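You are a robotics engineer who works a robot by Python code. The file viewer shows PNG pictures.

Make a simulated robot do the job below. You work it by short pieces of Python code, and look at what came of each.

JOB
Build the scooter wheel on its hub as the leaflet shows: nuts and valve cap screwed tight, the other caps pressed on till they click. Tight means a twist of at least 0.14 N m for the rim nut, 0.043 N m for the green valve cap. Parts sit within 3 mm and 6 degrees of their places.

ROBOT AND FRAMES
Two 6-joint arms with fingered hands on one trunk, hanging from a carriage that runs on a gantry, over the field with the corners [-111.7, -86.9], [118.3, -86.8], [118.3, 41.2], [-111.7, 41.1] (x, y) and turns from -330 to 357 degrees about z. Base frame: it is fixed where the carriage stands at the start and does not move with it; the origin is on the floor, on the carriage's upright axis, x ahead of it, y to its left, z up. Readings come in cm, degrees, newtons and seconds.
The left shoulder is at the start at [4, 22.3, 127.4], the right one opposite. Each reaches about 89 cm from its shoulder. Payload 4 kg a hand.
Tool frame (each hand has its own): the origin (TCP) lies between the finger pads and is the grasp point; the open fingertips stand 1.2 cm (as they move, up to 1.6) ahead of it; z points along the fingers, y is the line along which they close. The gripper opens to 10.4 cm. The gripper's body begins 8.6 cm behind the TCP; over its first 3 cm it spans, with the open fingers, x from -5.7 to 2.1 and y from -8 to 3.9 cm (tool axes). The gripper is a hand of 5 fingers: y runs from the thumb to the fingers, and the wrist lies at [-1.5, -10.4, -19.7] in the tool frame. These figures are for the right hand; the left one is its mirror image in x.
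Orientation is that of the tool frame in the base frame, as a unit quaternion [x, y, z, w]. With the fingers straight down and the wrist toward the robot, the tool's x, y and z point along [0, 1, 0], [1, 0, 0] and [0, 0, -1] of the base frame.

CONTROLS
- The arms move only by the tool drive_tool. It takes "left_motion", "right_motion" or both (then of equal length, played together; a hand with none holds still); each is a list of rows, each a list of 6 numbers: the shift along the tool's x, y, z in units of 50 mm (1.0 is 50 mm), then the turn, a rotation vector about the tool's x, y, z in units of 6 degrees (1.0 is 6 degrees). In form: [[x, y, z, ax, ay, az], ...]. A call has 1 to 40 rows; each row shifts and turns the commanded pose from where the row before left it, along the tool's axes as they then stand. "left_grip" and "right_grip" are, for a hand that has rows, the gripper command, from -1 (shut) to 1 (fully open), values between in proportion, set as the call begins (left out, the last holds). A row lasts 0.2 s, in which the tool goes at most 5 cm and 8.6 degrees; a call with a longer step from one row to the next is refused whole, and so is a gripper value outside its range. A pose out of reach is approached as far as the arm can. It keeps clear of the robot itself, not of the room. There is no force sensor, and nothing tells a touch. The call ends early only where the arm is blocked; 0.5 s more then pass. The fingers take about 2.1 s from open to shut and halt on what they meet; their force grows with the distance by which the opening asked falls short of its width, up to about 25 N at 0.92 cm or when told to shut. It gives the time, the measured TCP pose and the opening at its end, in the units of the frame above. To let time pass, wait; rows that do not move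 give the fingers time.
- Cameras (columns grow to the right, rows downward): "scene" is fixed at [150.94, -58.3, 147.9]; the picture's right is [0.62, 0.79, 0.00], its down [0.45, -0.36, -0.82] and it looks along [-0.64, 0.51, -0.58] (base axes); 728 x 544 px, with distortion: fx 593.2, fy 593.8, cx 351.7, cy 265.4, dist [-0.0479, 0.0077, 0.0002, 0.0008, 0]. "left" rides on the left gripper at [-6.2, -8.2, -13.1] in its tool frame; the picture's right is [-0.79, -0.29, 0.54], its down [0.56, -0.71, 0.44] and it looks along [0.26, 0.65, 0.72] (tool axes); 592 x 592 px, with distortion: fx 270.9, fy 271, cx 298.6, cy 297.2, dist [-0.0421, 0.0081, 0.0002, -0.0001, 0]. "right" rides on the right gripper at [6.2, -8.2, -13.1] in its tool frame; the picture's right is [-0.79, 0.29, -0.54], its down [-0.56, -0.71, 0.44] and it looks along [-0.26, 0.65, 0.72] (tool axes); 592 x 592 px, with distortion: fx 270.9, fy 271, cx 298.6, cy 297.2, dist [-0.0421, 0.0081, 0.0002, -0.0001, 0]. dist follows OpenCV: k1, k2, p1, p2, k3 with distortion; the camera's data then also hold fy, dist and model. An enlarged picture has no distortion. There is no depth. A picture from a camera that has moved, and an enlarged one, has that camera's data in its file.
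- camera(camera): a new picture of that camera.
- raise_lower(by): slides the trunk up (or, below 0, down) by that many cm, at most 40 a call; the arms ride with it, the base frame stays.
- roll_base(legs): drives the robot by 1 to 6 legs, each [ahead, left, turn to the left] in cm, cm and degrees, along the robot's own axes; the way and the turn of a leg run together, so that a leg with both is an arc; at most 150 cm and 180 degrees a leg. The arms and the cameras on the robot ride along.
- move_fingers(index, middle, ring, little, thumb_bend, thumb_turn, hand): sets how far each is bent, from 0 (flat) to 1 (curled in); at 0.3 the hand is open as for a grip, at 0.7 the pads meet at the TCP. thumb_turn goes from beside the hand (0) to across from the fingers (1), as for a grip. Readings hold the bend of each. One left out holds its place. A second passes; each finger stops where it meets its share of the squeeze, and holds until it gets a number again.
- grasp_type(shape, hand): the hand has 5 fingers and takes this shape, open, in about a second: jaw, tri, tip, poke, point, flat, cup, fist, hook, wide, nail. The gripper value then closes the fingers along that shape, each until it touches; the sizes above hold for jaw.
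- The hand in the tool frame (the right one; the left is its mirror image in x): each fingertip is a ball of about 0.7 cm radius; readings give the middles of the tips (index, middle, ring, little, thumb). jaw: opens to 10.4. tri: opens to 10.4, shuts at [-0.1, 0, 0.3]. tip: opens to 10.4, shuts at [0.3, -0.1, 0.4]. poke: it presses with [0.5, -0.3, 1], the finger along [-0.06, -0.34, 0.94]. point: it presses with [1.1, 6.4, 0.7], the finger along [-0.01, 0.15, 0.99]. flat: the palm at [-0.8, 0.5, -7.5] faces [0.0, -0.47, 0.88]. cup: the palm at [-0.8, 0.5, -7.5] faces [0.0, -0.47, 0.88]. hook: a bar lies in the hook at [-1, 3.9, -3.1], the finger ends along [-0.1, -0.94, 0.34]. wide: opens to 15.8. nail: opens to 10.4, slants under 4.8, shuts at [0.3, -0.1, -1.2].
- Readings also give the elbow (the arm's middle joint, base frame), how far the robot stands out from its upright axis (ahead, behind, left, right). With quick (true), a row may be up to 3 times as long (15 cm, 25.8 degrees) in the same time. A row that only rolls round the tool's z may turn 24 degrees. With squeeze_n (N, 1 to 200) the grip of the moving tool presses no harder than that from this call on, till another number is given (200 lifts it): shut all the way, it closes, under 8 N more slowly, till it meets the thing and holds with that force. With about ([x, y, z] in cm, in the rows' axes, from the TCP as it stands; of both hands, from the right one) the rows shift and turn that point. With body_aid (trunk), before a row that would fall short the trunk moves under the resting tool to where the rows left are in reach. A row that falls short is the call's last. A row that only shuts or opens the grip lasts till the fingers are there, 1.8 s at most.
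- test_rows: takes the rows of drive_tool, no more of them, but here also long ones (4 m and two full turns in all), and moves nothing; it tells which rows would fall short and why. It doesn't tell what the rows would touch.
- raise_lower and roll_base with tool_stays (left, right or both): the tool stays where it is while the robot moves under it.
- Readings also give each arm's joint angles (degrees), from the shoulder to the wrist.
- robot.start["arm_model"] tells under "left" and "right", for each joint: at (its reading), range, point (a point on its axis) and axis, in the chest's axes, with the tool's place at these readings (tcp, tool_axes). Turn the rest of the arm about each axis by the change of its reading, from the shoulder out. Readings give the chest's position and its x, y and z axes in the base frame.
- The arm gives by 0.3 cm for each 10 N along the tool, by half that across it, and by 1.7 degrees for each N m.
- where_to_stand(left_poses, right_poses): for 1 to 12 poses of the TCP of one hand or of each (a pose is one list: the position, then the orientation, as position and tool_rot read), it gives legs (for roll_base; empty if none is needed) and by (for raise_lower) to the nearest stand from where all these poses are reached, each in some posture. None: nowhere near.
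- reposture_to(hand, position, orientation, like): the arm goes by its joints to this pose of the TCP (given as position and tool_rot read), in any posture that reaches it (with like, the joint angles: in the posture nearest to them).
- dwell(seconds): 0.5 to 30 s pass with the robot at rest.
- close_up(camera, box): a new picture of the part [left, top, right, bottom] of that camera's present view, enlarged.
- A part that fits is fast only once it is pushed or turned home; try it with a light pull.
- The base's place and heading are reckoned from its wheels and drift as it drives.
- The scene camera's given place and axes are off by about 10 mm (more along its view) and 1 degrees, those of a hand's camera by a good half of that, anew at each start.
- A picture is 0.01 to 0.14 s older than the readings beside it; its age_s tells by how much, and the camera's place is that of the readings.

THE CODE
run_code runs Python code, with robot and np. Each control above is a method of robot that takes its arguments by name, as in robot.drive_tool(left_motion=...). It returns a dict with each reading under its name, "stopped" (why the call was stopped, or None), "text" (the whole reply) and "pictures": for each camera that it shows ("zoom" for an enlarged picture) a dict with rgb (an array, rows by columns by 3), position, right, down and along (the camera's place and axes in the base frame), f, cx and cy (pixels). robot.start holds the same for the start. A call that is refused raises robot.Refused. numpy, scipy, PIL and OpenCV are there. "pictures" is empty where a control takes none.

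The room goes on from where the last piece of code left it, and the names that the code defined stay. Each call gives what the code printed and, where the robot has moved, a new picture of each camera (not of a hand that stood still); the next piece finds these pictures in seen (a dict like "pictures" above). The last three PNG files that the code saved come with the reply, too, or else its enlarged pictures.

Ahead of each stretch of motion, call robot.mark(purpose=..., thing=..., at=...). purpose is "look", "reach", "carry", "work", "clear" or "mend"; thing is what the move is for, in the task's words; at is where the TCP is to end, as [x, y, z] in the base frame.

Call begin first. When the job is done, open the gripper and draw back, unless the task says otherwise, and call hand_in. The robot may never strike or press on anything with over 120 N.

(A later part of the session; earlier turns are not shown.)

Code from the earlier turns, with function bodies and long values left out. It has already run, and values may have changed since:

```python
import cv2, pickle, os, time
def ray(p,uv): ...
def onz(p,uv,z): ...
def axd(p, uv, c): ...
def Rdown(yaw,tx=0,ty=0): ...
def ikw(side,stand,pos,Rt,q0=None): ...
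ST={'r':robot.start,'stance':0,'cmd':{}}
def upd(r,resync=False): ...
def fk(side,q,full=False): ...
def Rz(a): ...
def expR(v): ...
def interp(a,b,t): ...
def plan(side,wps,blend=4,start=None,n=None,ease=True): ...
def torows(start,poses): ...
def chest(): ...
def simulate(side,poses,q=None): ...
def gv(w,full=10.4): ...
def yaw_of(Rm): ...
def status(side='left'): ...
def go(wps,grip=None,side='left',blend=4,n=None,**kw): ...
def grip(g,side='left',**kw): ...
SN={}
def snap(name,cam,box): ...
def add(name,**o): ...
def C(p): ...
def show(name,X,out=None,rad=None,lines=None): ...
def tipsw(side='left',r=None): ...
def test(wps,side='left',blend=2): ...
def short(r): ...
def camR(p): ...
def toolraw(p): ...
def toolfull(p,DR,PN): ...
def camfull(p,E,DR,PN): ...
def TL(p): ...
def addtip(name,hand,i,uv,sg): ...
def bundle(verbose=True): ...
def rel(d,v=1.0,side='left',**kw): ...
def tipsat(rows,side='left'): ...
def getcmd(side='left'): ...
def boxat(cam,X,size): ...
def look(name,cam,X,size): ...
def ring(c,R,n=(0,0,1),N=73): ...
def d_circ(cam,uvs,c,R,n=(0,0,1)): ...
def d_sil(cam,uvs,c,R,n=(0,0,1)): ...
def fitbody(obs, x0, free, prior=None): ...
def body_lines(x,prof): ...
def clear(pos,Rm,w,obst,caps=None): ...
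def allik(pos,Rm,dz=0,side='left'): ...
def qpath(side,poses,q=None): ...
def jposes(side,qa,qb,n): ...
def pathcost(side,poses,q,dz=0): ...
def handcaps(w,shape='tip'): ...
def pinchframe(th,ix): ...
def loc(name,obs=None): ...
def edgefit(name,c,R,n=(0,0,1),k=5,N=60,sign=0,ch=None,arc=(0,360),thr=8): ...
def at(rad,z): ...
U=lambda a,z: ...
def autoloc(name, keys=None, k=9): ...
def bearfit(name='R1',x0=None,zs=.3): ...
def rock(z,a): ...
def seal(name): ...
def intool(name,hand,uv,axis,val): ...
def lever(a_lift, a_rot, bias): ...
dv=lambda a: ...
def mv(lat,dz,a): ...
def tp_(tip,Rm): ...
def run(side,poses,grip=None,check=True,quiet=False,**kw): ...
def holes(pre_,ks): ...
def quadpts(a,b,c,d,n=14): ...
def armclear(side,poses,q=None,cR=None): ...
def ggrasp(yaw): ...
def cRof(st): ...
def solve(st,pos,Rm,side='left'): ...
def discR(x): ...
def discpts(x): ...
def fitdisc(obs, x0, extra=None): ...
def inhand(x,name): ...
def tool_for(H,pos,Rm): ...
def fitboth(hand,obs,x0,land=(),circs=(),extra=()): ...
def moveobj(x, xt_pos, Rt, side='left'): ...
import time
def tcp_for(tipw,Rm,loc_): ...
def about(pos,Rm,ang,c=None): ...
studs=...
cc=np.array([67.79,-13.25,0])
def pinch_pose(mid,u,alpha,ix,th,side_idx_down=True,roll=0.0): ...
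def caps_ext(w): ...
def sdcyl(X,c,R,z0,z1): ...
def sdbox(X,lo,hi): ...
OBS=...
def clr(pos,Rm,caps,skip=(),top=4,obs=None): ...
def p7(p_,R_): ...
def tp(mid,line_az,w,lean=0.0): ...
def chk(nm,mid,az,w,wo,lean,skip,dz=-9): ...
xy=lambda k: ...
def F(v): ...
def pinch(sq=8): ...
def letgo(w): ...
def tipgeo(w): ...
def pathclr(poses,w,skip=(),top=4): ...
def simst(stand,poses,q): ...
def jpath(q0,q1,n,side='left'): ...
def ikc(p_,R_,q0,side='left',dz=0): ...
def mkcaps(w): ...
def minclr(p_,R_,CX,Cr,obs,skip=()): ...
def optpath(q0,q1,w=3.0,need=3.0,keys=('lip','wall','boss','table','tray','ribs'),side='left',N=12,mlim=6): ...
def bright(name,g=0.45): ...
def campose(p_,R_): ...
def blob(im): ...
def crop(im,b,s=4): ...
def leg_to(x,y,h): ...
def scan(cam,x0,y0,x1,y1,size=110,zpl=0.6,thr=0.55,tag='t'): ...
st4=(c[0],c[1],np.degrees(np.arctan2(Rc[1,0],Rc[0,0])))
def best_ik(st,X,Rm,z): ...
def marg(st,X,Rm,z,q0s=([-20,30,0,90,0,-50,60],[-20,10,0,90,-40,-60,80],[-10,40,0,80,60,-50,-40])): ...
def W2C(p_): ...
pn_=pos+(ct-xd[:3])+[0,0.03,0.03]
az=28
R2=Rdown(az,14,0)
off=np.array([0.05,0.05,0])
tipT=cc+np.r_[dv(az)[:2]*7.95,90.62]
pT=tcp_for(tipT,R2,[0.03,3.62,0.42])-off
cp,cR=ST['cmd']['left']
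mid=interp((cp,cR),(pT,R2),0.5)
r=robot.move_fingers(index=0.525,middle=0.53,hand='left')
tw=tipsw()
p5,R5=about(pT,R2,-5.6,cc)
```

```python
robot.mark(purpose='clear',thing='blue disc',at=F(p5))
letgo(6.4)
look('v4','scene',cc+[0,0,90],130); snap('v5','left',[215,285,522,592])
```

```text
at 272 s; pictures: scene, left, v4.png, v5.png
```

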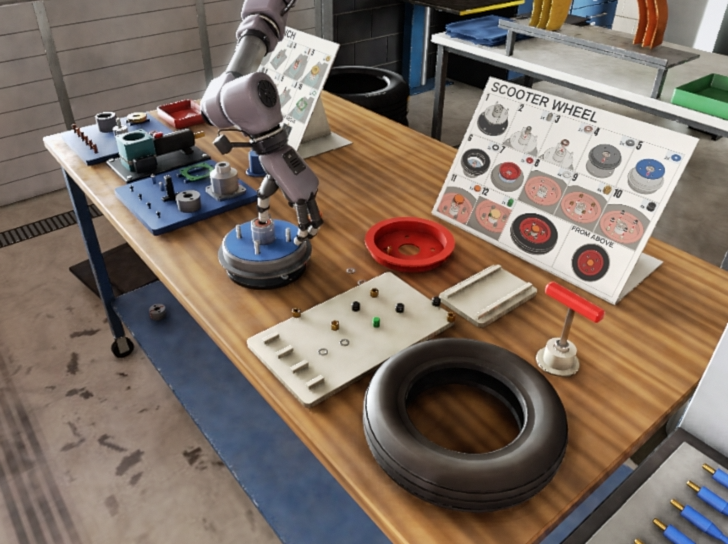

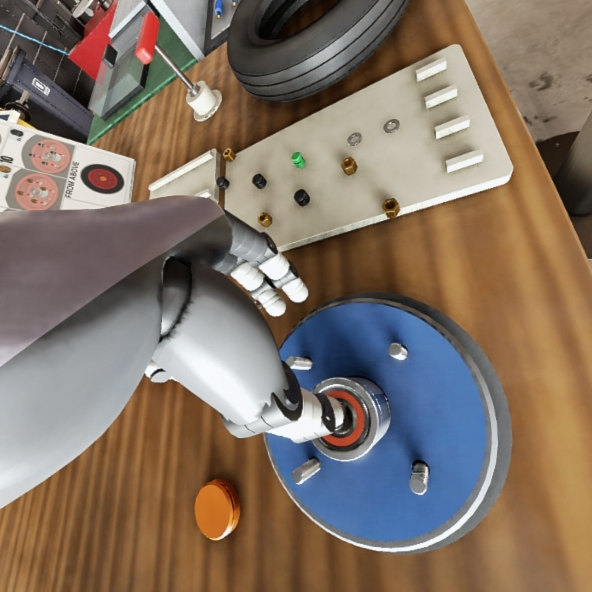

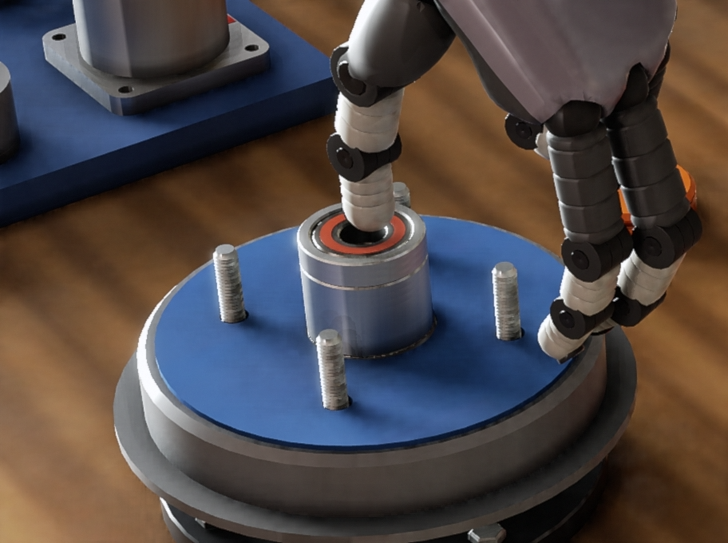

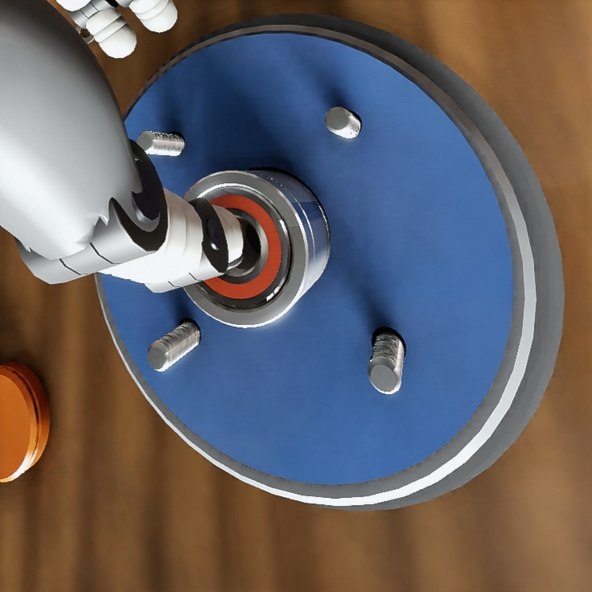

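```python
for k,uv in [('a',(232.5,317)),('d',(335,403.5)),('c',(509,334))]: print(k,axd(SN['v4'],uv,np.r_[studs[k],0]))
cp,cR=ST['cmd']['left']
pl,Rl=np.array([92.,-30,106]),Rdown(-10,8,0)
wps=[(cp+[0.8,0,4],Rdown(20,10,0),2,6),(pl,Rl,4,8)]
ps=plan('left',wps,4); print(simulate('left',ps))
robot.mark(purpose='mend',thing='lost black nut cap',at=F(pl))
run('left',ps,grip=gv(9))
f2=scan('left',290,0,592,592,tag='t2',thr=0.6)
```

```text
a (np.float64(0.09), np.float64(87.98))
d (np.float64(0.04), np.float64(87.98))
c (np.float64(0.0), np.float64(88.01))
{'ok': True, 'margin': np.float64(31.8), 'jump': np.float64(6.0), 'elbow_z': 123, 'q': array([  5.,  16.,   0.,  93.,  -4., -76.,  43.])}
left t 274.6 pos [ 92.11 -30.2  106.04] yaw -10.0 dev [ 0.11 -0.2   0.04] rot dev [-0.04  0.15 -0.  ] w 8.91 q [  5.  15.   0.  92.  -4. -76.  43.] chest z 156.74
0 0.13 [143. -29.   1.] 0.38
1 0.23 [83. -5.  1.] 0.34
2 0.35 [137. -53.   1.] 0.31
3 0.35 [138. -22.   1.] 1.56
4 0.38 [104. -44.   1.] 0.8
5 0.39 [ 88. -74.   1.] 0.7
6 0.41 [129. -49.   1.] 0.37
7 0.43 [133.   2.   1.] 1.28
8 0.44 [107.  -4.   1.] 0.81
9 0.44 [ 96. -46.   1.] 0.49
10 0.44 [133.  -3.   1.] 1.47
11 0.44 [156. -63.   1.] 0.84
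12 0.45 [147. -68.   1.] 0.49
13 0.46 [155. -73.   1.] 0.44
14 0.47 [159. -68.   1.] 0.62
15 0.48 [159. -68.   1.] 0.6
16 0.5 [83. 17.  1.] 0.68
17 0.5 [ 94. -95.   1.] 0.89
18 0.5 [ 371. -207.    1.] 1.61
19 0.5 [ 91. -51.   1.] 0.41
20 0.51 [138. -36.   1.] 0.36
21 0.51 [86. 20.  1.] 0.58
22 0.52 [ 94. -36.   1.] 0.7
23 0.52 [138. -36.   1.] 0.34
at 275 s; pictures: scene, left, t2.png
```

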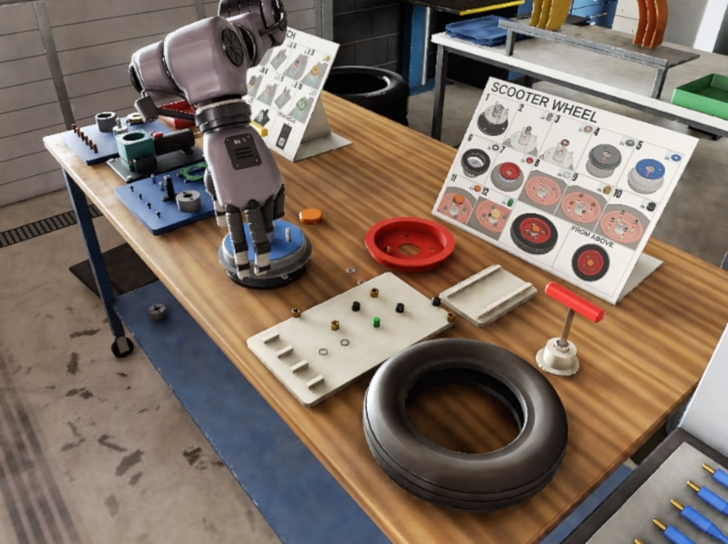

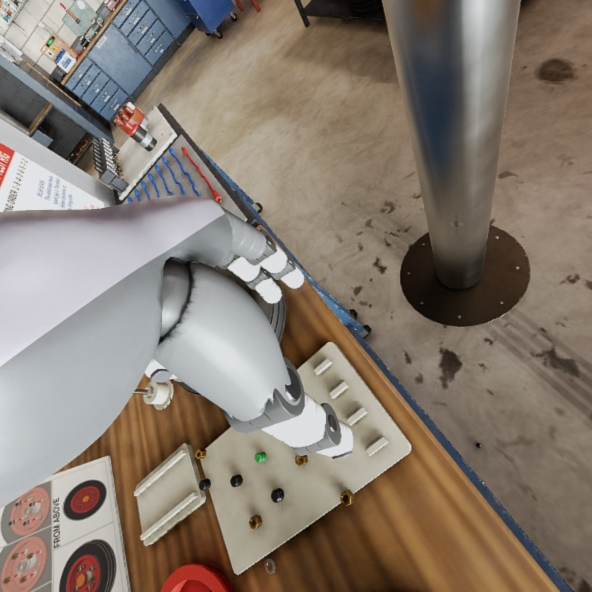

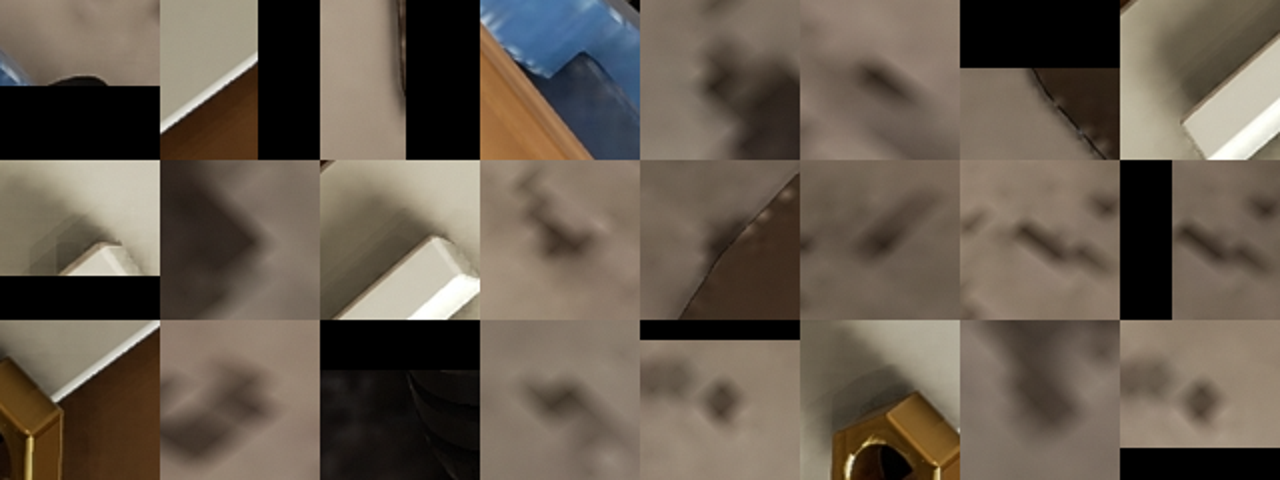

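```python
snap('w1','left',[450,415,510,475])
p=SN['w1']; g=cv2.GaussianBlur(p['rgb'].astype(float).mean(2),(0,0),6); v,u=np.unravel_index(g[150:450,150:450].argmin(),(300,300)); print(u+150,v+150,onz(C(p),(u+150,v+150),0.7))
print(robot.start['text'][:200])
```

```text
266 290 [ 73.54 -30.38   0.7 ]
clock: 0.0
left_position: [59.2, 22.14, 105.84]
left_tool_rot: [0.707, 0.707, 0.0, 0.0]
left_grip_width: 10.37
left_shape: jaw
left_bend: [0.3, 0.3, 0.3, 0.3, 0.3, 0.98]
left_fingertips: [[-1.07, 5.76
at 275 s; pictures: w1.png
```

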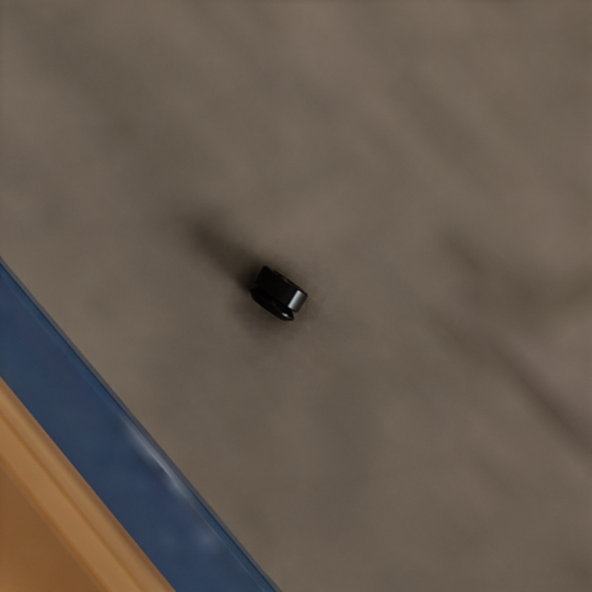

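```python
capF=np.array([73.5,-30.3,0.76])
c,Rc=chest(); h0=np.degrees(np.arctan2(Rc[1,0],Rc[0,0]))
def endof(legs):
    p=c*[1,1,0]; h=h0
    for a,l,t in legs:
        s=np.sinc(np.radians(t)/2/np.pi); p=p+Rz(h+t/2)@np.array([a,l,0])*s; h+=t
    return p[:2].round(1),round(h)
for side in ('left','right'):
  for yw in (90,0,180):
    w=robot.where_to_stand(**{side+'_poses':[p7(capF+[0,0,0.5],Rdown(yw))]})
    print(side,yw,w.get('legs'),w.get('by'),endof(w['legs']) if w.get('legs') is not None else None,w['text'][:300].replace('\n',' | '))
for X in [(60,-110,100),(100,-120,100),(20,-130,100),(140,-100,100)]:
    w=robot.where_to_stand(left_poses=[p7(np.array(X,float),Rdown(-90))]); print(X,w.get('legs'),w.get('by'),endof(w['legs']) if w.get('legs') is not None else None)
```

```text
left 90 None None None legs: None | by: None
left 0 None None None legs: None | by: None
left 180 None None None legs: None | by: None
right 90 None None None legs: None | by: None
right 0 None None None legs: None | by: None
right 180 None None None legs: None | by: None
(60, -110, 100) [[31.96, -66.84, 0.0]] -20.0 (array([ -1.8, -86.6]), -51)
(100, -120, 100) None None None
(20, -130, 100) [[15.0, -60.0, 0.0], [0.0, 0.0, -30.0]] -20.0 (array([ -7.2, -69.1]), -81)
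(140, -100, 100) [[60.0, 60.0, 0.0], [0.0, 0.0, -60.0]] -20.0 (array([114.3, -28.4]), -111)
at 275 s; pictures: scene
```

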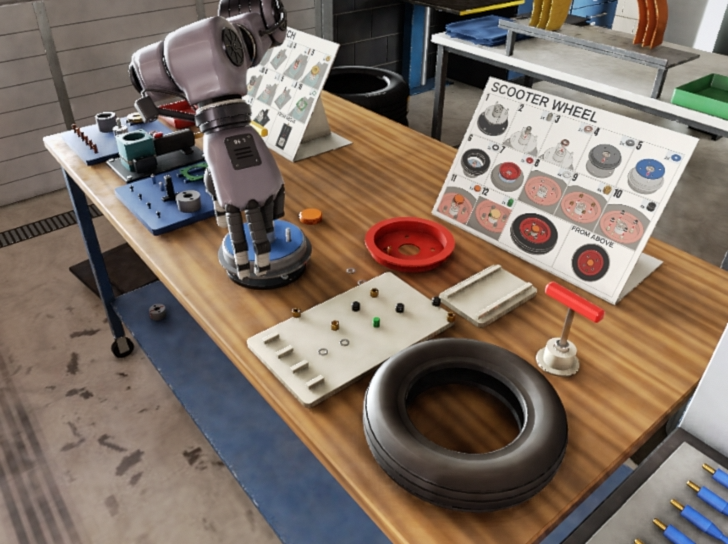

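```python
qL=[20,75,0,12,0,-30,0]; 
def pin(x,y,h,z):
    Rb=Rz(h); o={}
    pl_,Rl_=fk('left',qL); pr_,Rr_=fk('right',qL)
    o['left_poses']=[p7(np.array([x,y,z])+Rb@pl_,Rb@Rl_)]; o['right_poses']=[p7(np.array([x,y,z])+Rb@pr_,Rb@Rr_)]
    return o
print(fk('left',qL)[0],fk('right',qL)[0])
t0=time.time()
for y in (-20,-35,-50,-65,-80):
    row=[]
    for x in (-20,0,20,40,60,80,100,115):
        w=robot.where_to_stand(**pin(x,y,h0,c[2]))
        row.append('None' if w.get('legs') is None else '%s %d by %d'%(endof(w['legs'])[0].round().astype(int).tolist(),endof(w['legs'])[1],w['by']))
    print(y,row)
print(time.time()-t0)
```

```text
[  6.51 105.75 -17.64] [   6.51 -105.75  -17.65]
-20 ['None', 'None', 'None', 'None', 'None', 'None', 'None', 'None']
-35 ['None', 'None', 'None', 'None', 'None', 'None', 'None', 'None']
-50 ['None', 'None', 'None', 'None', 'None', 'None', 'None', 'None']
-65 ['None', 'None', 'None', 'None', 'None', 'None', 'None', 'None']
-80 ['None', 'None', 'None', 'None', 'None', 'None', 'None', 'None']
13.194195985794067
at 275 s; pictures: scene
```

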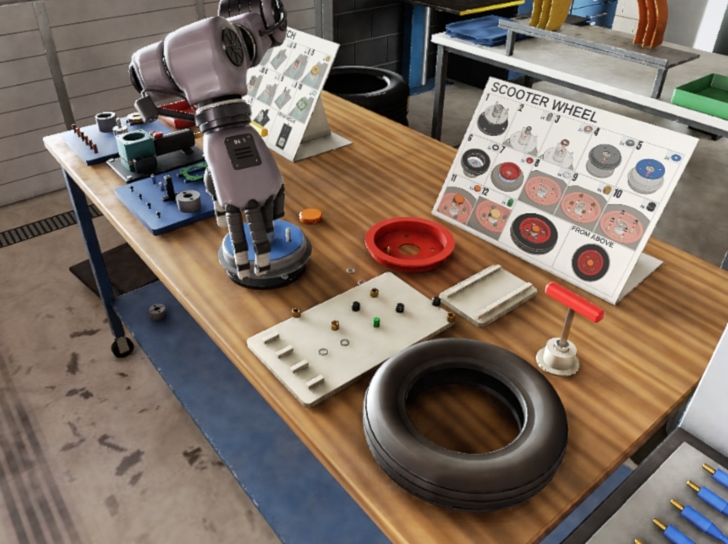

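```python
qL=[20,60,0,55,0,-30,0]
for y in (-20,-35,-50,-65,-80):
    row=[]
    for x in (-20,0,20,40,60,80,100,115):
        w=robot.where_to_stand(**pin(x,y,h0,c[2]))
        row.append('None' if w.get('legs') is None else '%s %d by %d'%(endof(w['legs'])[0].round().astype(int).tolist(),endof(w['legs'])[1],w['by']))
    print(y,row)
print(w['text'])
```

```text
-20 ['[-4, -37] -21 by -20', '[3, -22] -51 by 0', '[19, -18] -51 by -10', '[40, -21] -51 by -10', '[62, -23] -51 by 0', '[83, -25] -51 by -30', '[99, -21] -51 by -10', '[118, -24] -51 by 0']
-35 ['[-1, -64] -21 by -10', 'None', 'None', 'None', 'None', 'None', 'None', 'None']
-50 ['[-2, -75] -21 by -10', 'None', 'None', 'None', 'None', 'None', 'None', 'None']
-65 ['[-2, -87] -81 by -10', '[-1, -64] -51 by -10', 'None', 'None', 'None', 'None', 'None', 'None']
-80 ['[-16, -87] -51 by -30', 'None', 'None', 'None', 'None', 'None', 'None', 'None']
legs: None
by: None
at 275 s; pictures: scene
```

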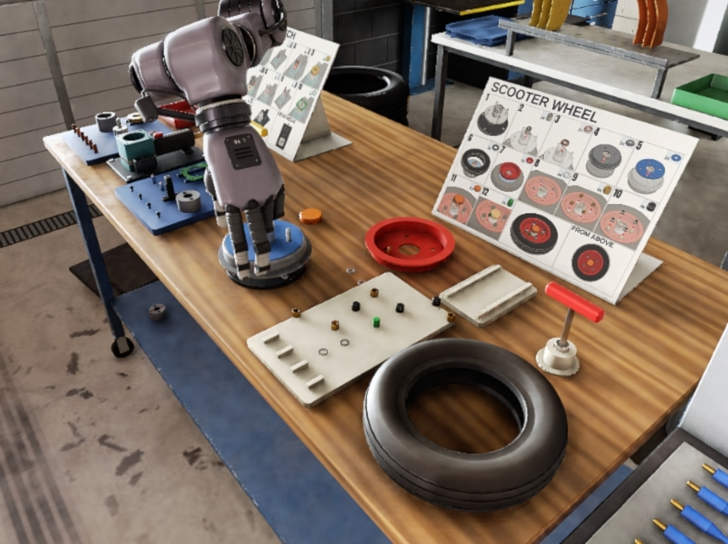

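```python
qL=[20,65,0,40,0,-30,0]
lat=[(c[:2]+15*i*dv(h0)[:2]+15*j*dv(h0+90)[:2]) for i in range(-6,8) for j in range(-8,6)]
cand=sorted([p for p in lat if -6<p[0]<32 and -88<p[1]<-24],key=lambda p:p[0])
for p in cand:
    row=[]
    for dh in (0,-30,150,120):
        w=robot.where_to_stand(**pin(p[0],p[1],h0+dh,c[2]))
        row.append('None' if w.get('legs') is None else '%s %d by %d'%(endof(w['legs'])[0].round().astype(int).tolist(),endof(w['legs'])[1],w['by']))
    print(p.round(1),row)
```

```text
[ -5. -48.] ['[-5, -48] -51 by -10', '[-2, -75] -51 by -10', 'None', '[3, -22] 39 by -10']
[ -2.8 -26.9] ['[-3, -27] -51 by -10', '[-1, -64] -51 by -10', 'None', '[5, -1] 39 by -10']
[  2.3 -80.7] ['None', 'None', 'None', 'None']
[  4.4 -59.6] ['None', 'None', 'None', 'None']
[  6.6 -38.5] ['None', 'None', 'None', '[15, -13] 39 by -10']
[ 13.9 -71.3] ['None', 'None', 'None', 'None']
[ 16.1 -50.2] ['None', 'None', 'None', '[25, -14] 39 by -10']
[ 18.3 -29.1] ['None', 'None', 'None', '[26, -3] 39 by -10']
[ 23.4 -82.9] ['None', 'None', 'None', 'None']
[ 25.5 -61.8] ['None', 'None', 'None', 'None']
[ 27.7 -40.7] ['None', 'None', 'None', '[36, -15] 39 by -10']
at 275 s; pictures: scene
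```

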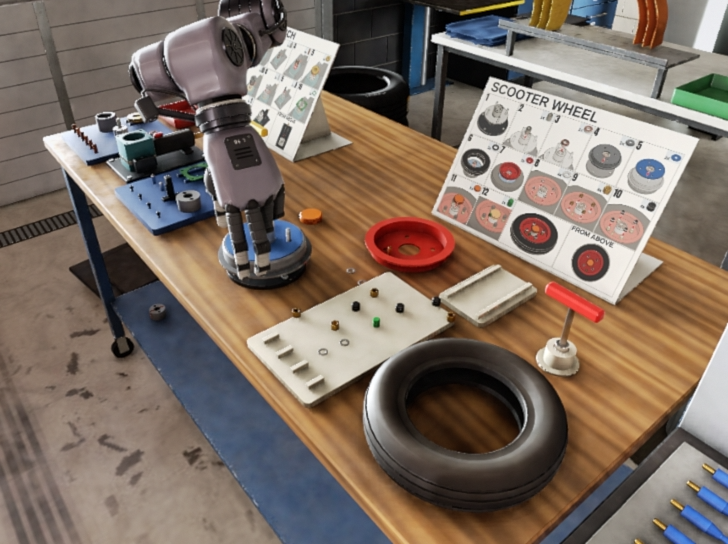

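```python
snap('w2','left',[342,300,592,592]); snap('w3','scene',[60,250,400,544])
from scipy.optimize import minimize
def wr(q): return np.linalg.norm(fk('left',q,True)[3][5]-np.array([4,22.3,0]))
print([ (j4,round(wr([0,30,0,j4,0,-30,0]),1)) for j4 in (2,10,20,30,40,50)])
print(ST['r']['text'])
```

```text
[(2, np.float64(65.7)), (10, np.float64(65.9)), (20, np.float64(65.7)), (30, np.float64(64.9)), (40, np.float64(63.8)), (50, np.float64(62.1))]
clock: 274.6
left_position: [92.11, -30.2, 106.04]
left_tool_rot: [0.764, 0.641, -0.046, -0.054]
left_grip_width: 8.91
left_shape: tri
left_bend: [0.36, 0.35, 0.95, 0.96, 0.36, 0.98]
left_fingertips: [[-0.97, 5.2, 0.45], [1.01, 5.14, 0.42], [2.67, -0.64, -5.42], [4.17, -0.91, -6.2], [0.05, -5.32, 0.3]]
left_joint angles: [4.9, 15.3, 0.0, 92.5, -4.0, -75.6, 42.8]
left_elbow: [60.69, -7.44, 123.96]
right_position: [36.52, -73.39, 148.4]
right_tool_rot: [0.942, 0.334, 0.001, 0.0]
right_grip_width: 10.36
right_shape: jaw
right_bend: [0.3, 0.3, 0.3, 0.3, 0.3, 0.98]
right_fingertips: [[1.08, 5.79, 0.23], [-1.07, 5.9, 0.41], [-3.08, 5.89, 0.01], [-5.42, 5.52, -1.75], [0.0, -5.88, 0.2]]
right_joint angles: [-6.6, 145.2, 0.0, 139.3, 71.9, -25.7, 84.4]
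right_elbow: [4.12, -54.19, 184.8]
left joints allow a turn about the tool's z of: [140.0, -120.0]
trunk travel left (down, up): [-74.1, 5.9]
robot x, y, heading: [29.77, -19.41, -51.2]
stands out: [53.5, 9.4, 48.6, 49.5]
chest position: [29.92, -19.61, 156.74]
chest axes: [[0.6304, -0.7763, -0.0001], [0.7763, 0.6304, 0.0], [0.0, -0.0001, 1.0]]
at 275 s; pictures: w2.png, w3.png
```

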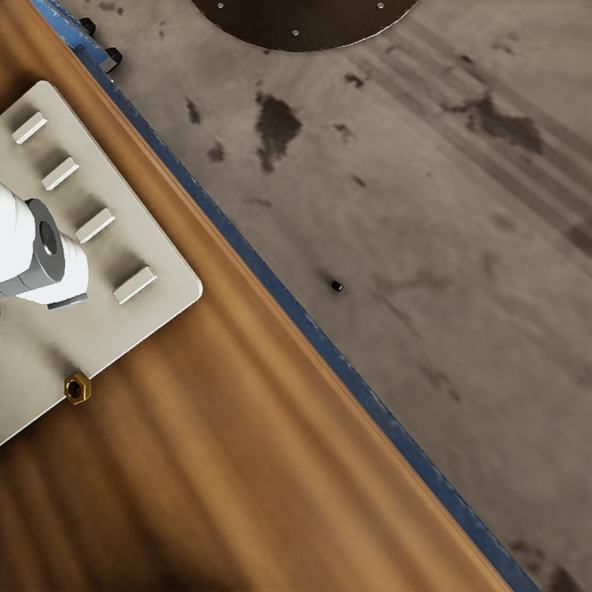

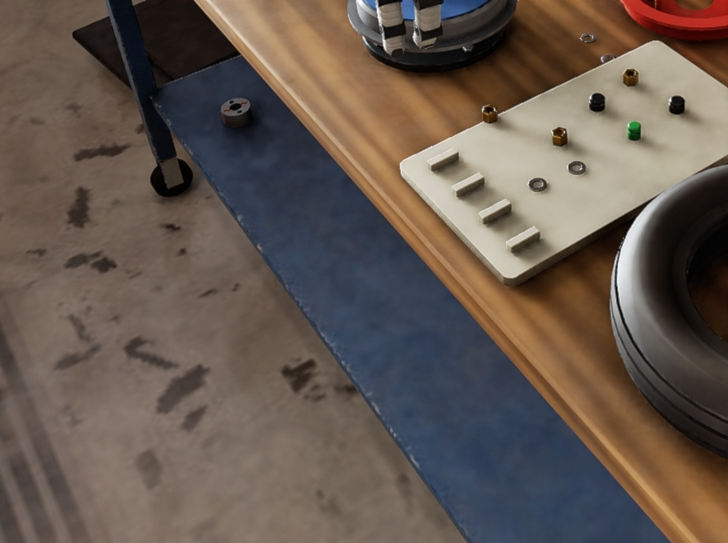

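```python
from scipy.optimize import least_squares
def dline(p,uv,A,B):
    o,d=ray(C(p),uv); n=np.cross(d,B-A); return (o-A)@n/np.linalg.norm(n)
oS=[(153,100),(258,246),(357,388),(470,541)]; oL=[(118,85),(240,232),(400,423),(541,590)]
def res(x):
    A=np.array([0,x[0],x[1]]);B=np.array([100,x[0]+x[2],x[1]])
    return [dline(SN['w3'],uv,A,B) for uv in oS]+[dline(SN['w2'],uv,A,B) for uv in oL]+[x[2]*0.5]
s=least_squares(res,[-25,20,0]); print('shelf edge y,z',s.x,s.fun.round(2))
print('table edge',[onz(C(SN['w2']),uv,81.0).round(1) for uv in [(105,88),(300,335),(510,588)]],[onz(C(SN['w3']),uv,79.0).round(1) for uv in [(196,5),(440,290),(665,541)]])
print('wheel',onz(C(SN['w3']),(171,195),0),'cap',onz(C(SN['w2']),(337,286),0.76))
print('cam',C(SN['w2'])['position'])
# tyre
look('ty2','scene',np.array([117.7,-13.7,85]),260)
tc=np.array([117.7,-13.7,0])
for nm in ('ty2','tyL'):
    show(nm,[tc+[0,0,85]],out=nm+'o',lines=[ring(tc+[0,0,87.5],7.6),ring(tc+[0,0,86.7],7.6),ring(tc+[0,0,83.4],7.6),ring(tc+[0,0,85.1],13.5)])
```

```text
shelf edge y,z [-25.93  25.73  -0.17] [-0.04 -0.07  0.22 -0.11  0.08 -0.07 -0.06  0.04 -0.08]
table edge [array([ 98.3, -30.1,  81. ]), array([ 80.3, -29.8,  81. ]), array([ 69.4, -30. ,  81. ])] [array([ 43.3, -29.9,  79. ]), array([ 95.6, -30.2,  79. ]), array([122.5, -29.8,  79. ])]
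wheel [-19.99 -26.88   0.  ] cap [ 73.3  -30.61   0.76]
cam [ 84.84 -34.39 119.78]
at 275 s; pictures: ty2.png, ty2o.png, tyLo.png
```

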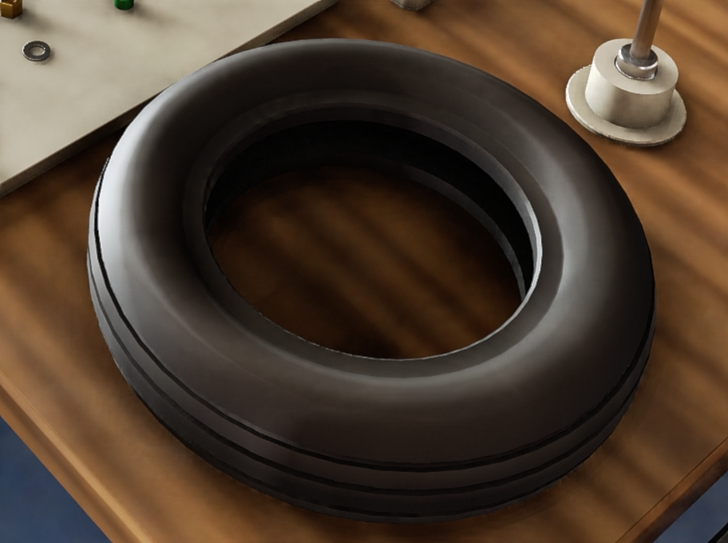

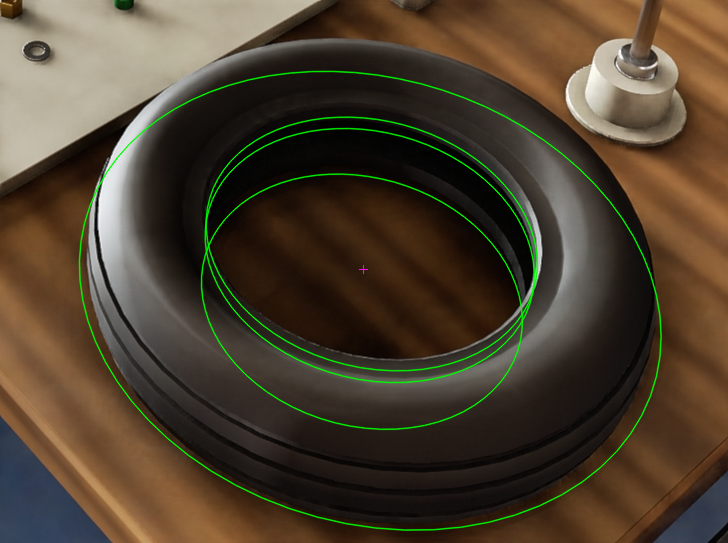

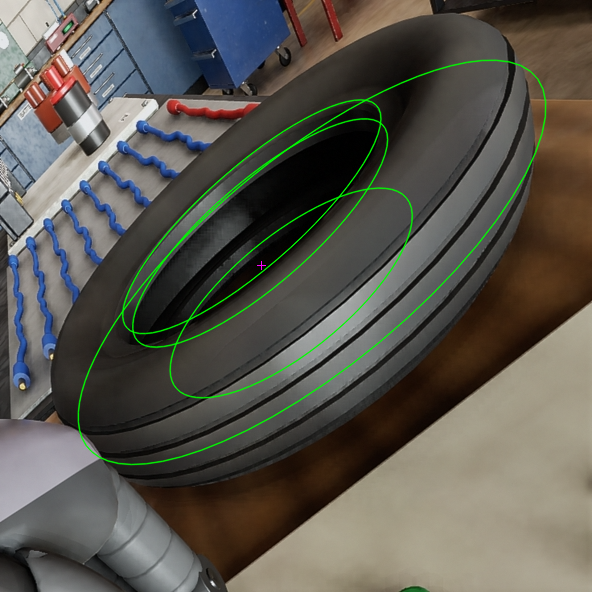

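```python
TO={'A':{'ty2':[(345,103),(541,255),(395,358),(260,322),(205,220)],'tyL':[(117,320),(200,196),(300,122),(360,103)]},
'B':{'ty2':[(345,121),(470,153),(533,235)],'tyL':[(133,325),(210,215),(300,150),(365,130)]},
'D':{'ty2':[(330,167),(420,180),(490,228),(520,285)]},
'Cc':{'ty2':[(420,160),(490,205),(524,265)]},
'M':{'ty2':[(88,250),(300,480),(420,491),(560,455)],'tyL':[(100,453),(200,446),(300,392),(400,312),(480,210),(528,110)]},
'U':{'ty2':[(97,210),(300,456),(420,467),(560,430)],'tyL':[(85,432),(200,408),(300,350),(400,262),(480,155),(512,70)]}}
def res(x):
    cx,cy,Ri,zA,zB,zC,zD,RM,zM,RU,zU=x; r=[]
    for k,(R_,z) in {'A':(Ri,zA),'B':(Ri,zB),'Cc':(Ri,zC),'D':(Ri,zD),'M':(RM,zM),'U':(RU,zU)}.items():
        for nm,uvs in TO[k].items(): r+=list(d_circ(C(SN[nm]),np.array(uvs,float),np.array([cx,cy,z]),R_))
    return np.array(r)
s=least_squares(res,[117.7,-13.7,7.6,88,87,84,83,13.2,85.5,13,87],loss='soft_l1',f_scale=2); print(s.x.round(2),s.fun.round(0))
x=s.x; tc=np.array([x[0],x[1],0])
for nm in ('ty2','tyL'):
    show(nm,[tc+[0,0,85]],out=nm+'o',lines=[ring(tc+[0,0,z],x[2]) for z in x[3:7]]+[ring(tc+[0,0,x[8]],x[7]),ring(tc+[0,0,x[10]],x[9])])
```

```text
[117.11 -13.26   7.86  87.53  86.44  84.64  83.2   12.93  85.47  12.61  86.72] [-1.  3. -2.  4. -6. -2.  2.  1. -1. -3.  5.  4. -2.  2.  1. -2. -1.  1. -0. -5.  0.  2.  1.  2.  2. -4. -1. -3.  1.  1.  1. -7.  1.  2.  4. -3. -1.
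 -1. -1.  3.  2. -3.  1.]
at 275 s; pictures: ty2o.png, tyLo.png
```

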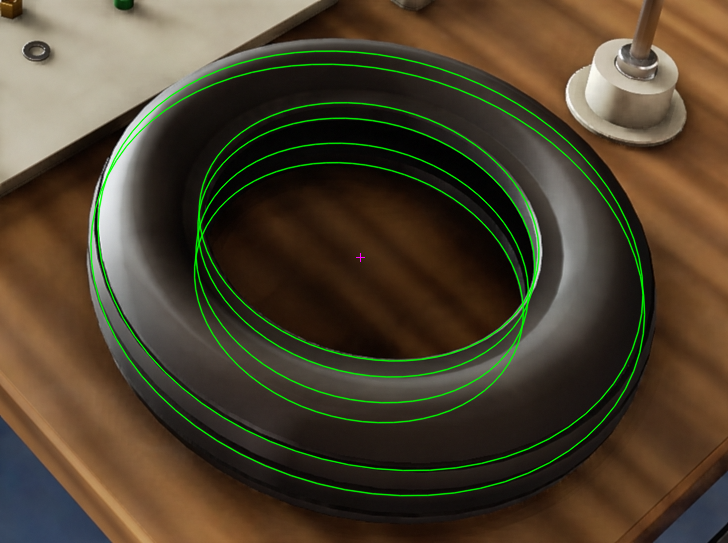

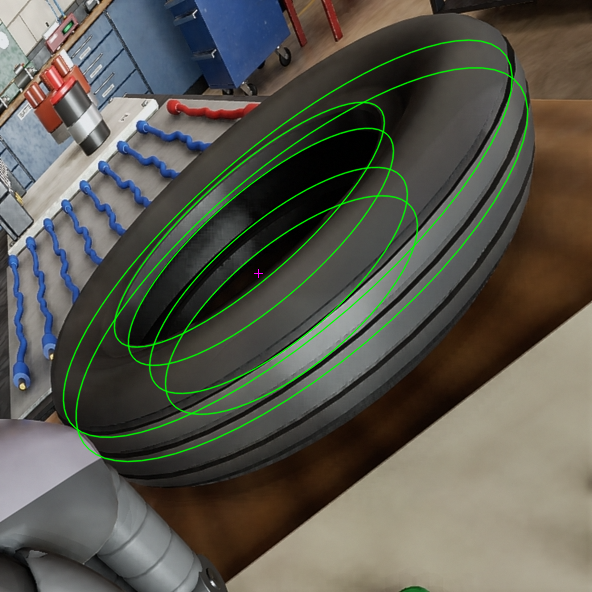

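```python
OBS['table']=('b',(-28,-30.0,70),(128,45,82.05))
tc=np.array([117.15,-13.25,0])
def tyre_tool(ctr,z,yaw): return np.array(ctr)*[1,1,0]+np.r_[-10.6*dv(yaw)[:2],z],Rdown(yaw)
print([(z,best_ik(st4,*tyre_tool(tc,86.7,y),z)) for z in (148,145,142) for y in (0,-15)])
for y in (-45,-60,-75,-90,-110):
    print(y,[(z,best_ik(st4,*tyre_tool(cc,zz,y),z)) for z in (157,162) for zz in (97.5,89.2)])
```

```text
[(148, [10, 30, 49, 2, -35, 51]), (148, [6, 35, 51, 24, -29, 23]), (145, [5, 33, 59, 5, -42, 52]), (145, [1, 38, 60, 24, -34, 29]), (142, [2, 36, 68, 7, -47, 53]), (142, [-2, 42, 68, 24, -38, 33])]
-45 [(157, [-63, 14, 105, -44, -8, 62]), (157, [-52, 24, 85, -134, -4, 163]), (162, None), (162, None)]
-60 [(157, [-64, 22, 111, 7, -9, 7]), (157, [-52, 17, 98, 38, -9, -27]), (162, [-57, 19, 104, 25, -9, -14]), (162, [-45, 17, 87, 63, -9, -53])]
-75 [(157, [-64, 36, 113, 41, -10, -24]), (157, [-51, 30, 97, 73, -15, -62]), (162, [-56, 32, 105, 62, -13, -48]), (162, [-42, 27, 84, 91, -19, -83])]
-90 [(157, [-63, 52, 112, 80, -12, -59]), (157, [-46, 37, 93, 92, -26, -84]), (162, [-52, 42, 101, 88, -21, -76]), (162, [-37, 32, 78, 98, -31, -98])]
-110 [(157, [-54, 60, 104, 104, -28, -90]), (157, [-37, 41, 85, 94, -44, -100]), (162, [-43, 47, 94, 96, -39, -94]), (162, [-27, 34, 69, 94, -49, -110])]
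at 275 s; pictures: none, as the robot has not moved
```

```python
def tyre_path(yend,z=97.3,k=1.0,y0=0):
    out=[]
    for t in np.linspace(0,1,21)[1:]:
        s=min(1,t*k); s=s*s*(3-2*s)
        out.append(tyre_tool(tc*(1-t)+cc*t,z,y0+(yend-y0)*s))
    return out
for zc in (155,159,162):
  for yend in (-105,-120):
    for k in (1.0,1.3):
        q=np.array([4,35,0,64,7,-45,52.]); ok_=True; Qs=[]
        for p_,R_ in [tyre_tool(tc,97.3,0)]+tyre_path(yend,k=k)+[tyre_tool(cc,zz,yend) for zz in (94,91,89)]:
            q,ok,m=ikw('left',st4+(zc,),p_,R_,q); ok_&=bool(ok); Qs.append(q)
        Qs=np.array(Qs); print(zc,yend,k,ok_,'J1min',Qs[:,0].min().round(),'J4min',Qs[:,3].min().round(),'J6max',Qs[:,5].max().round(),'jump',np.abs(np.diff(Qs,axis=0)).max().round(),Qs[-1].round())
```

```text
155 -105 1.0 True J1min -61.0 J4min 61.0 J6max -6.0 jump 49.0 [-43.  43.   0.  92.  96. -37. -93.]
155 -105 1.3 True J1min -61.0 J4min 61.0 J6max -14.0 jump 36.0 [-43.  43.   0.  92.  96. -37. -93.]
155 -120 1.0 True J1min -51.0 J4min 61.0 J6max -9.0 jump 40.0 [ -34.   43.    0.   86.   93.  -51. -102.]
155 -120 1.3 True J1min -51.0 J4min 61.0 J6max -16.0 jump 39.0 [ -34.   43.    0.   86.   93.  -51. -102.]
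159 -105 1.0 True J1min -51.0 J4min 48.0 J6max -14.0 jump 23.0 [ -35.   37.    0.   81.   95.  -42. -101.]
159 -105 1.3 True J1min -51.0 J4min 48.0 J6max -19.0 jump 28.0 [ -35.   37.    0.   81.   95.  -42. -101.]
159 -120 1.0 True J1min -42.0 J4min 48.0 J6max -16.0 jump 26.0 [ -26.   37.    0.   75.   90.  -55. -109.]
159 -120 1.3 True J1min -42.0 J4min 48.0 J6max -21.0 jump 31.0 [ -26.   37.    0.   75.   90.  -55. -109.]
162 -105 1.0 True J1min -45.0 J4min 33.0 J6max -16.0 jump 21.0 [ -29.   34.    0.   71.   96.  -45. -108.]
162 -105 1.3 True J1min -45.0 J4min 33.0 J6max -19.0 jump 28.0 [ -29.   34.    0.   71.   96.  -45. -108.]
162 -120 1.0 True J1min -36.0 J4min 33.0 J6max -17.0 jump 25.0 [ -20.   33.    0.   64.   89.  -57. -116.]
162 -120 1.3 True J1min -36.0 J4min 33.0 J6max -20.0 jump 31.0 [ -20.   33.    0.   64.   89.  -57. -116.]
at 275 s; pictures: none, as the robot has not moved
```

```python
groups={'thub':[[(tuple(tyre_tool(cc,z,y)[0]),y) for z in (89.2,97.3)] for y in (-40,-20,0)],
 'red':[[((80.5,11.3,84),y),((80.5,11.3,92),y)] for y in (-30,20)],
 'studs':[[((x,y_,91),y) for x,y_ in ((64.6,-16.5),(64.6,-10),(71,-16.5))] for y in (20,)],
 'nut4':[[((100.8,1.6,84.3),y),((100.8,1.6,90),y)] for y in (0,20)],
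 'wash4':[[((94,-19.2,82.5),y),((94,-19.2,90),y)] for y in (0,20)],
 'all150':[[((64.6,-16.5,91),10),((71,-10,95),10),((94,-19.2,82.5),10),((88,-4,84),10),((79,-2,81.5),-50),((83,-2.4,81.5),-80)]]}
for st in [(20,-19.6,-51),(16,-19.6,-45),(20,-20,-43),(20,-20,-35),(22,-21,-42),(16,-21,-38)]:
    o={}
    for g,alts in groups.items():
        o[g]=max((round(min(marg(st,X,Rdown(y),z) for X,y in al)),z,al[0][1]) for al in alts for z in (132,136,140,144,150,156,162))
    print(np.round(st),o)
```

```text
[ 20. -20. -51.] {'thub': (14, 162, 0), 'red': (13, 150, 20), 'studs': (18, 162, 20), 'nut4': (39, 132, 20), 'wash4': (42, 136, 0), 'all150': (5, 144, 10)}
[ 16. -20. -45.] {'thub': (19, 150, -20), 'red': (19, 150, 20), 'studs': (19, 162, 20), 'nut4': (26, 132, 0), 'wash4': (36, 132, 0), 'all150': (17, 140, 10)}
[ 20 -20 -43] {'thub': (17, 150, -20), 'red': (22, 150, 20), 'studs': (13, 162, 20), 'nut4': (36, 132, 0), 'wash4': (40, 132, 0), 'all150': (9, 144, 10)}
[ 20 -20 -35] {'thub': (19, 150, -40), 'red': (35, 144, 20), 'studs': (7, 162, 20), 'nut4': (30, 132, 0), 'wash4': (34, 132, 0), 'all150': (-2, 144, 10)}
[ 22 -21 -42] {'thub': (14, 150, -20), 'red': (21, 150, 20), 'studs': (11, 162, 20), 'nut4': (39, 132, 20), 'wash4': (40, 136, 0), 'all150': (5, 144, 10)}
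[ 16 -21 -38] {'thub': (22, 150, -20), 'red': (31, 144, 20), 'studs': (15, 162, 20), 'nut4': (18, 132, 0), 'wash4': (31, 132, 0), 'all150': (12, 136, 10)}
at 275 s; pictures: none, as the robot has not moved
```

```python
pg,Rg=tyre_tool(tc,86.7,0); pg=W2C(pg)
robot.mark(purpose='reach',thing='tyre',at=F(pg))
go([(pg+[0,0,10.5],Rg,3.5,8)],grip=gv(7.8))
print(ST['r']['left_fingertips'])
snap('x1','left',[220,100,592,472])
show('x1',[t*[1,1,0]+[0,0,86.4] for t in (tipsw()[0],tipsw()[1],tipsw()[4])],lines=[ring(tc+[0,0,z],7.75) for z in (87.55,86.5,84.2,83.15)]+[ring(tc+[0,0,85.35],13.15)],out='x1o')
```

```text
left t 276.7 pos [106.54 -13.24  97.29] yaw -0.0 dev [-0.03 -0.08  0.09] rot dev [-0.08  0.08 -0.  ] w 7.85 q [  7.  32.   0.  56.   4. -40.  51.] chest z 156.74
[[-0.99, 4.62, 0.41], [0.98, 4.6, 0.37], [2.67, -0.64, -5.42], [4.15, -1.01, -6.21], [0.02, -4.72, 0.26]]
at 277 s; pictures: scene, left, x1.png, x1o.png
```

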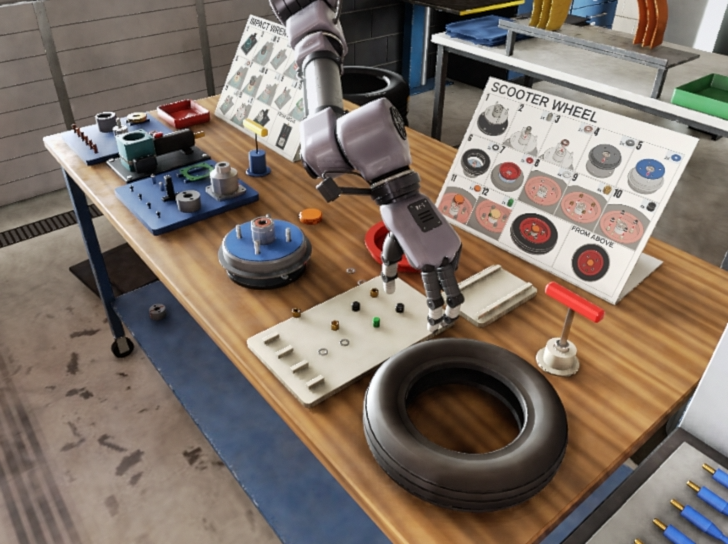

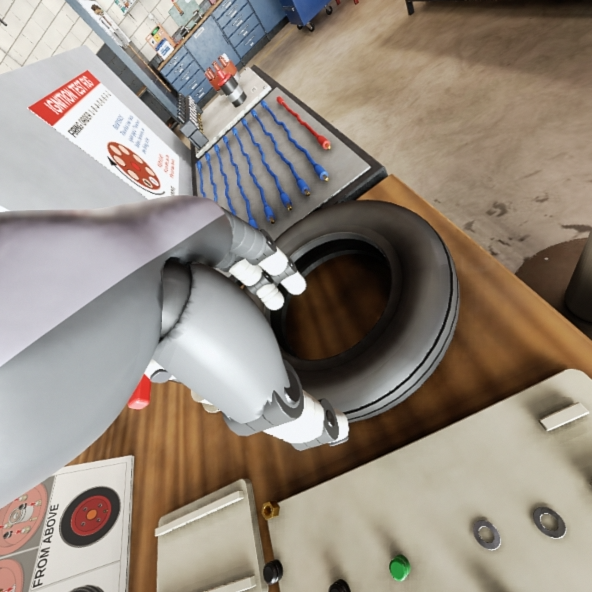

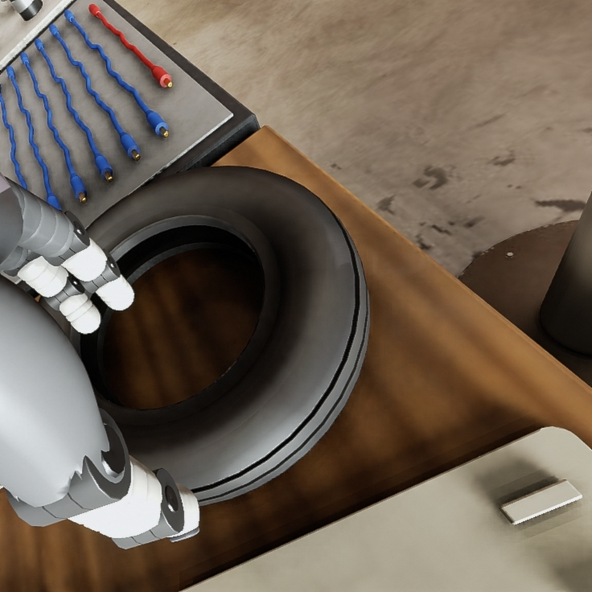

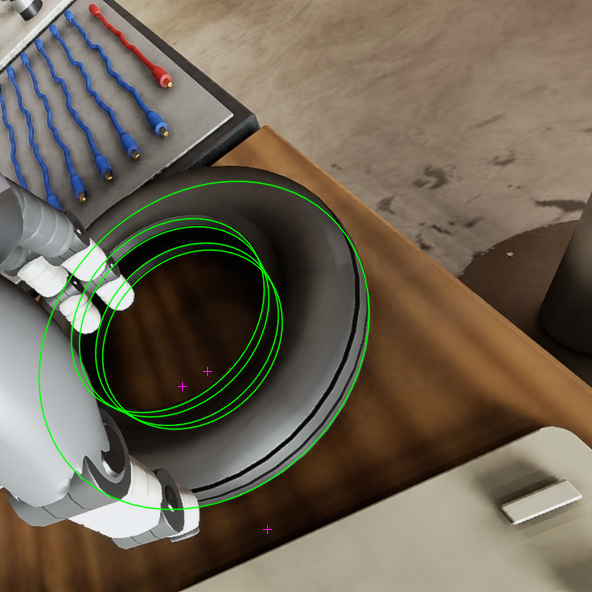

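```python
upd(robot.raise_lower(by=-10.55)); ST['cmd']['left']=getcmd(); status()
w=pinch(200)
print(ST['r']['left_fingertips']); tw=tipsw(); print([np.round([np.hypot(*(t-tc)[:2]),t[2]],2) for t in (tw[0],tw[1],tw[4])])
look('x2','scene',pg,130)
```

```text
left t 278.6 pos [106.42 -13.28  86.78] yaw 0.1 dev [-0.05 -0.06  0.01] rot dev [ 0.07 -0.05  0.12] w 7.85 q [  7.  32.   0.  56.   4. -39.  51.] chest z 146.41
left t 280.9 pos [106.42 -13.26  86.73] yaw 0.2 dev [-0.05 -0.04 -0.04] rot dev [0.15 0.19 0.21] w 4.74 q [  7.  32.   0.  55.   4. -39.  51.] chest z 146.41
tips [-0.9, 3.61, 0.4] [0.1, -2.68, 0.35]
[[-0.9, 3.61, 0.4], [0.99, 3.58, 0.44], [2.57, -0.68, -6.08], [4.22, -0.94, -6.65], [0.1, -2.68, 0.35]]
[array([ 7.18, 86.32]), array([ 7.22, 86.28]), array([13.41, 86.39])]
at 281 s; pictures: scene, right, left, x2.png
```

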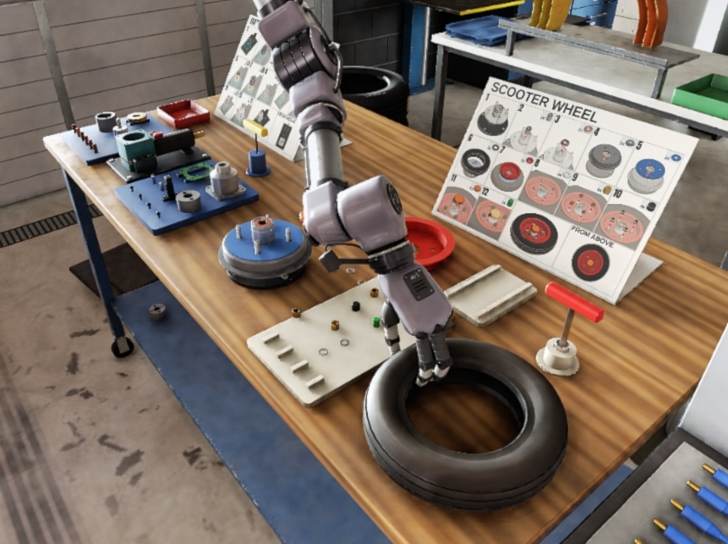

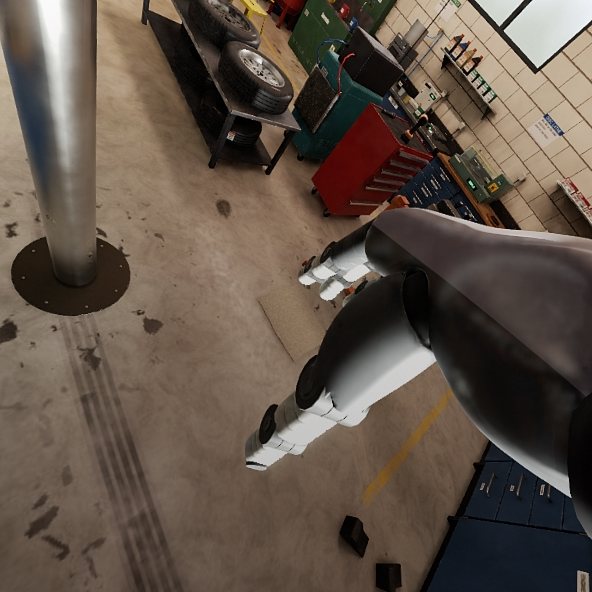

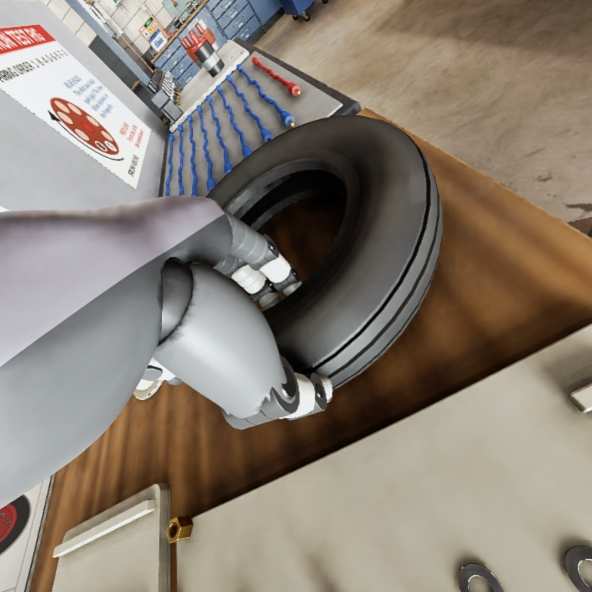

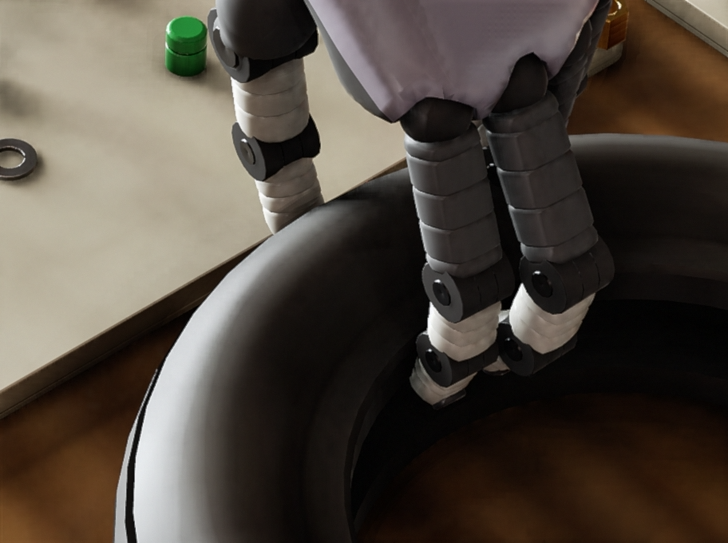

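```python
robot.mark(purpose='carry',thing='tyre',at=F(tyre_tool(cc,89.3,-20)[0]))
upd(robot.raise_lower(by=4)); ST['cmd']['left']=getcmd(); status()
print(ST['r']['left_fingertips'])
look('x3','scene',tc+[0,0,89],280); snap('x4','left',[180,60,520,400])
```

```text
left t 282.0 pos [106.2  -13.31  90.7 ] yaw -0.0 dev [-0.27 -0.11 -0.07] rot dev [-0.09  1.24  0.04] w 4.79 q [  7.  32.   0.  56.   6. -41.  50.] chest z 150.16
[[-0.85, 3.71, 0.32], [0.98, 3.79, 0.57], [2.69, -0.52, -6.58], [4.28, -0.72, -7.0], [0.02, -2.58, 0.21]]
at 282 s; pictures: scene, right, left, x3.png, x4.png
```

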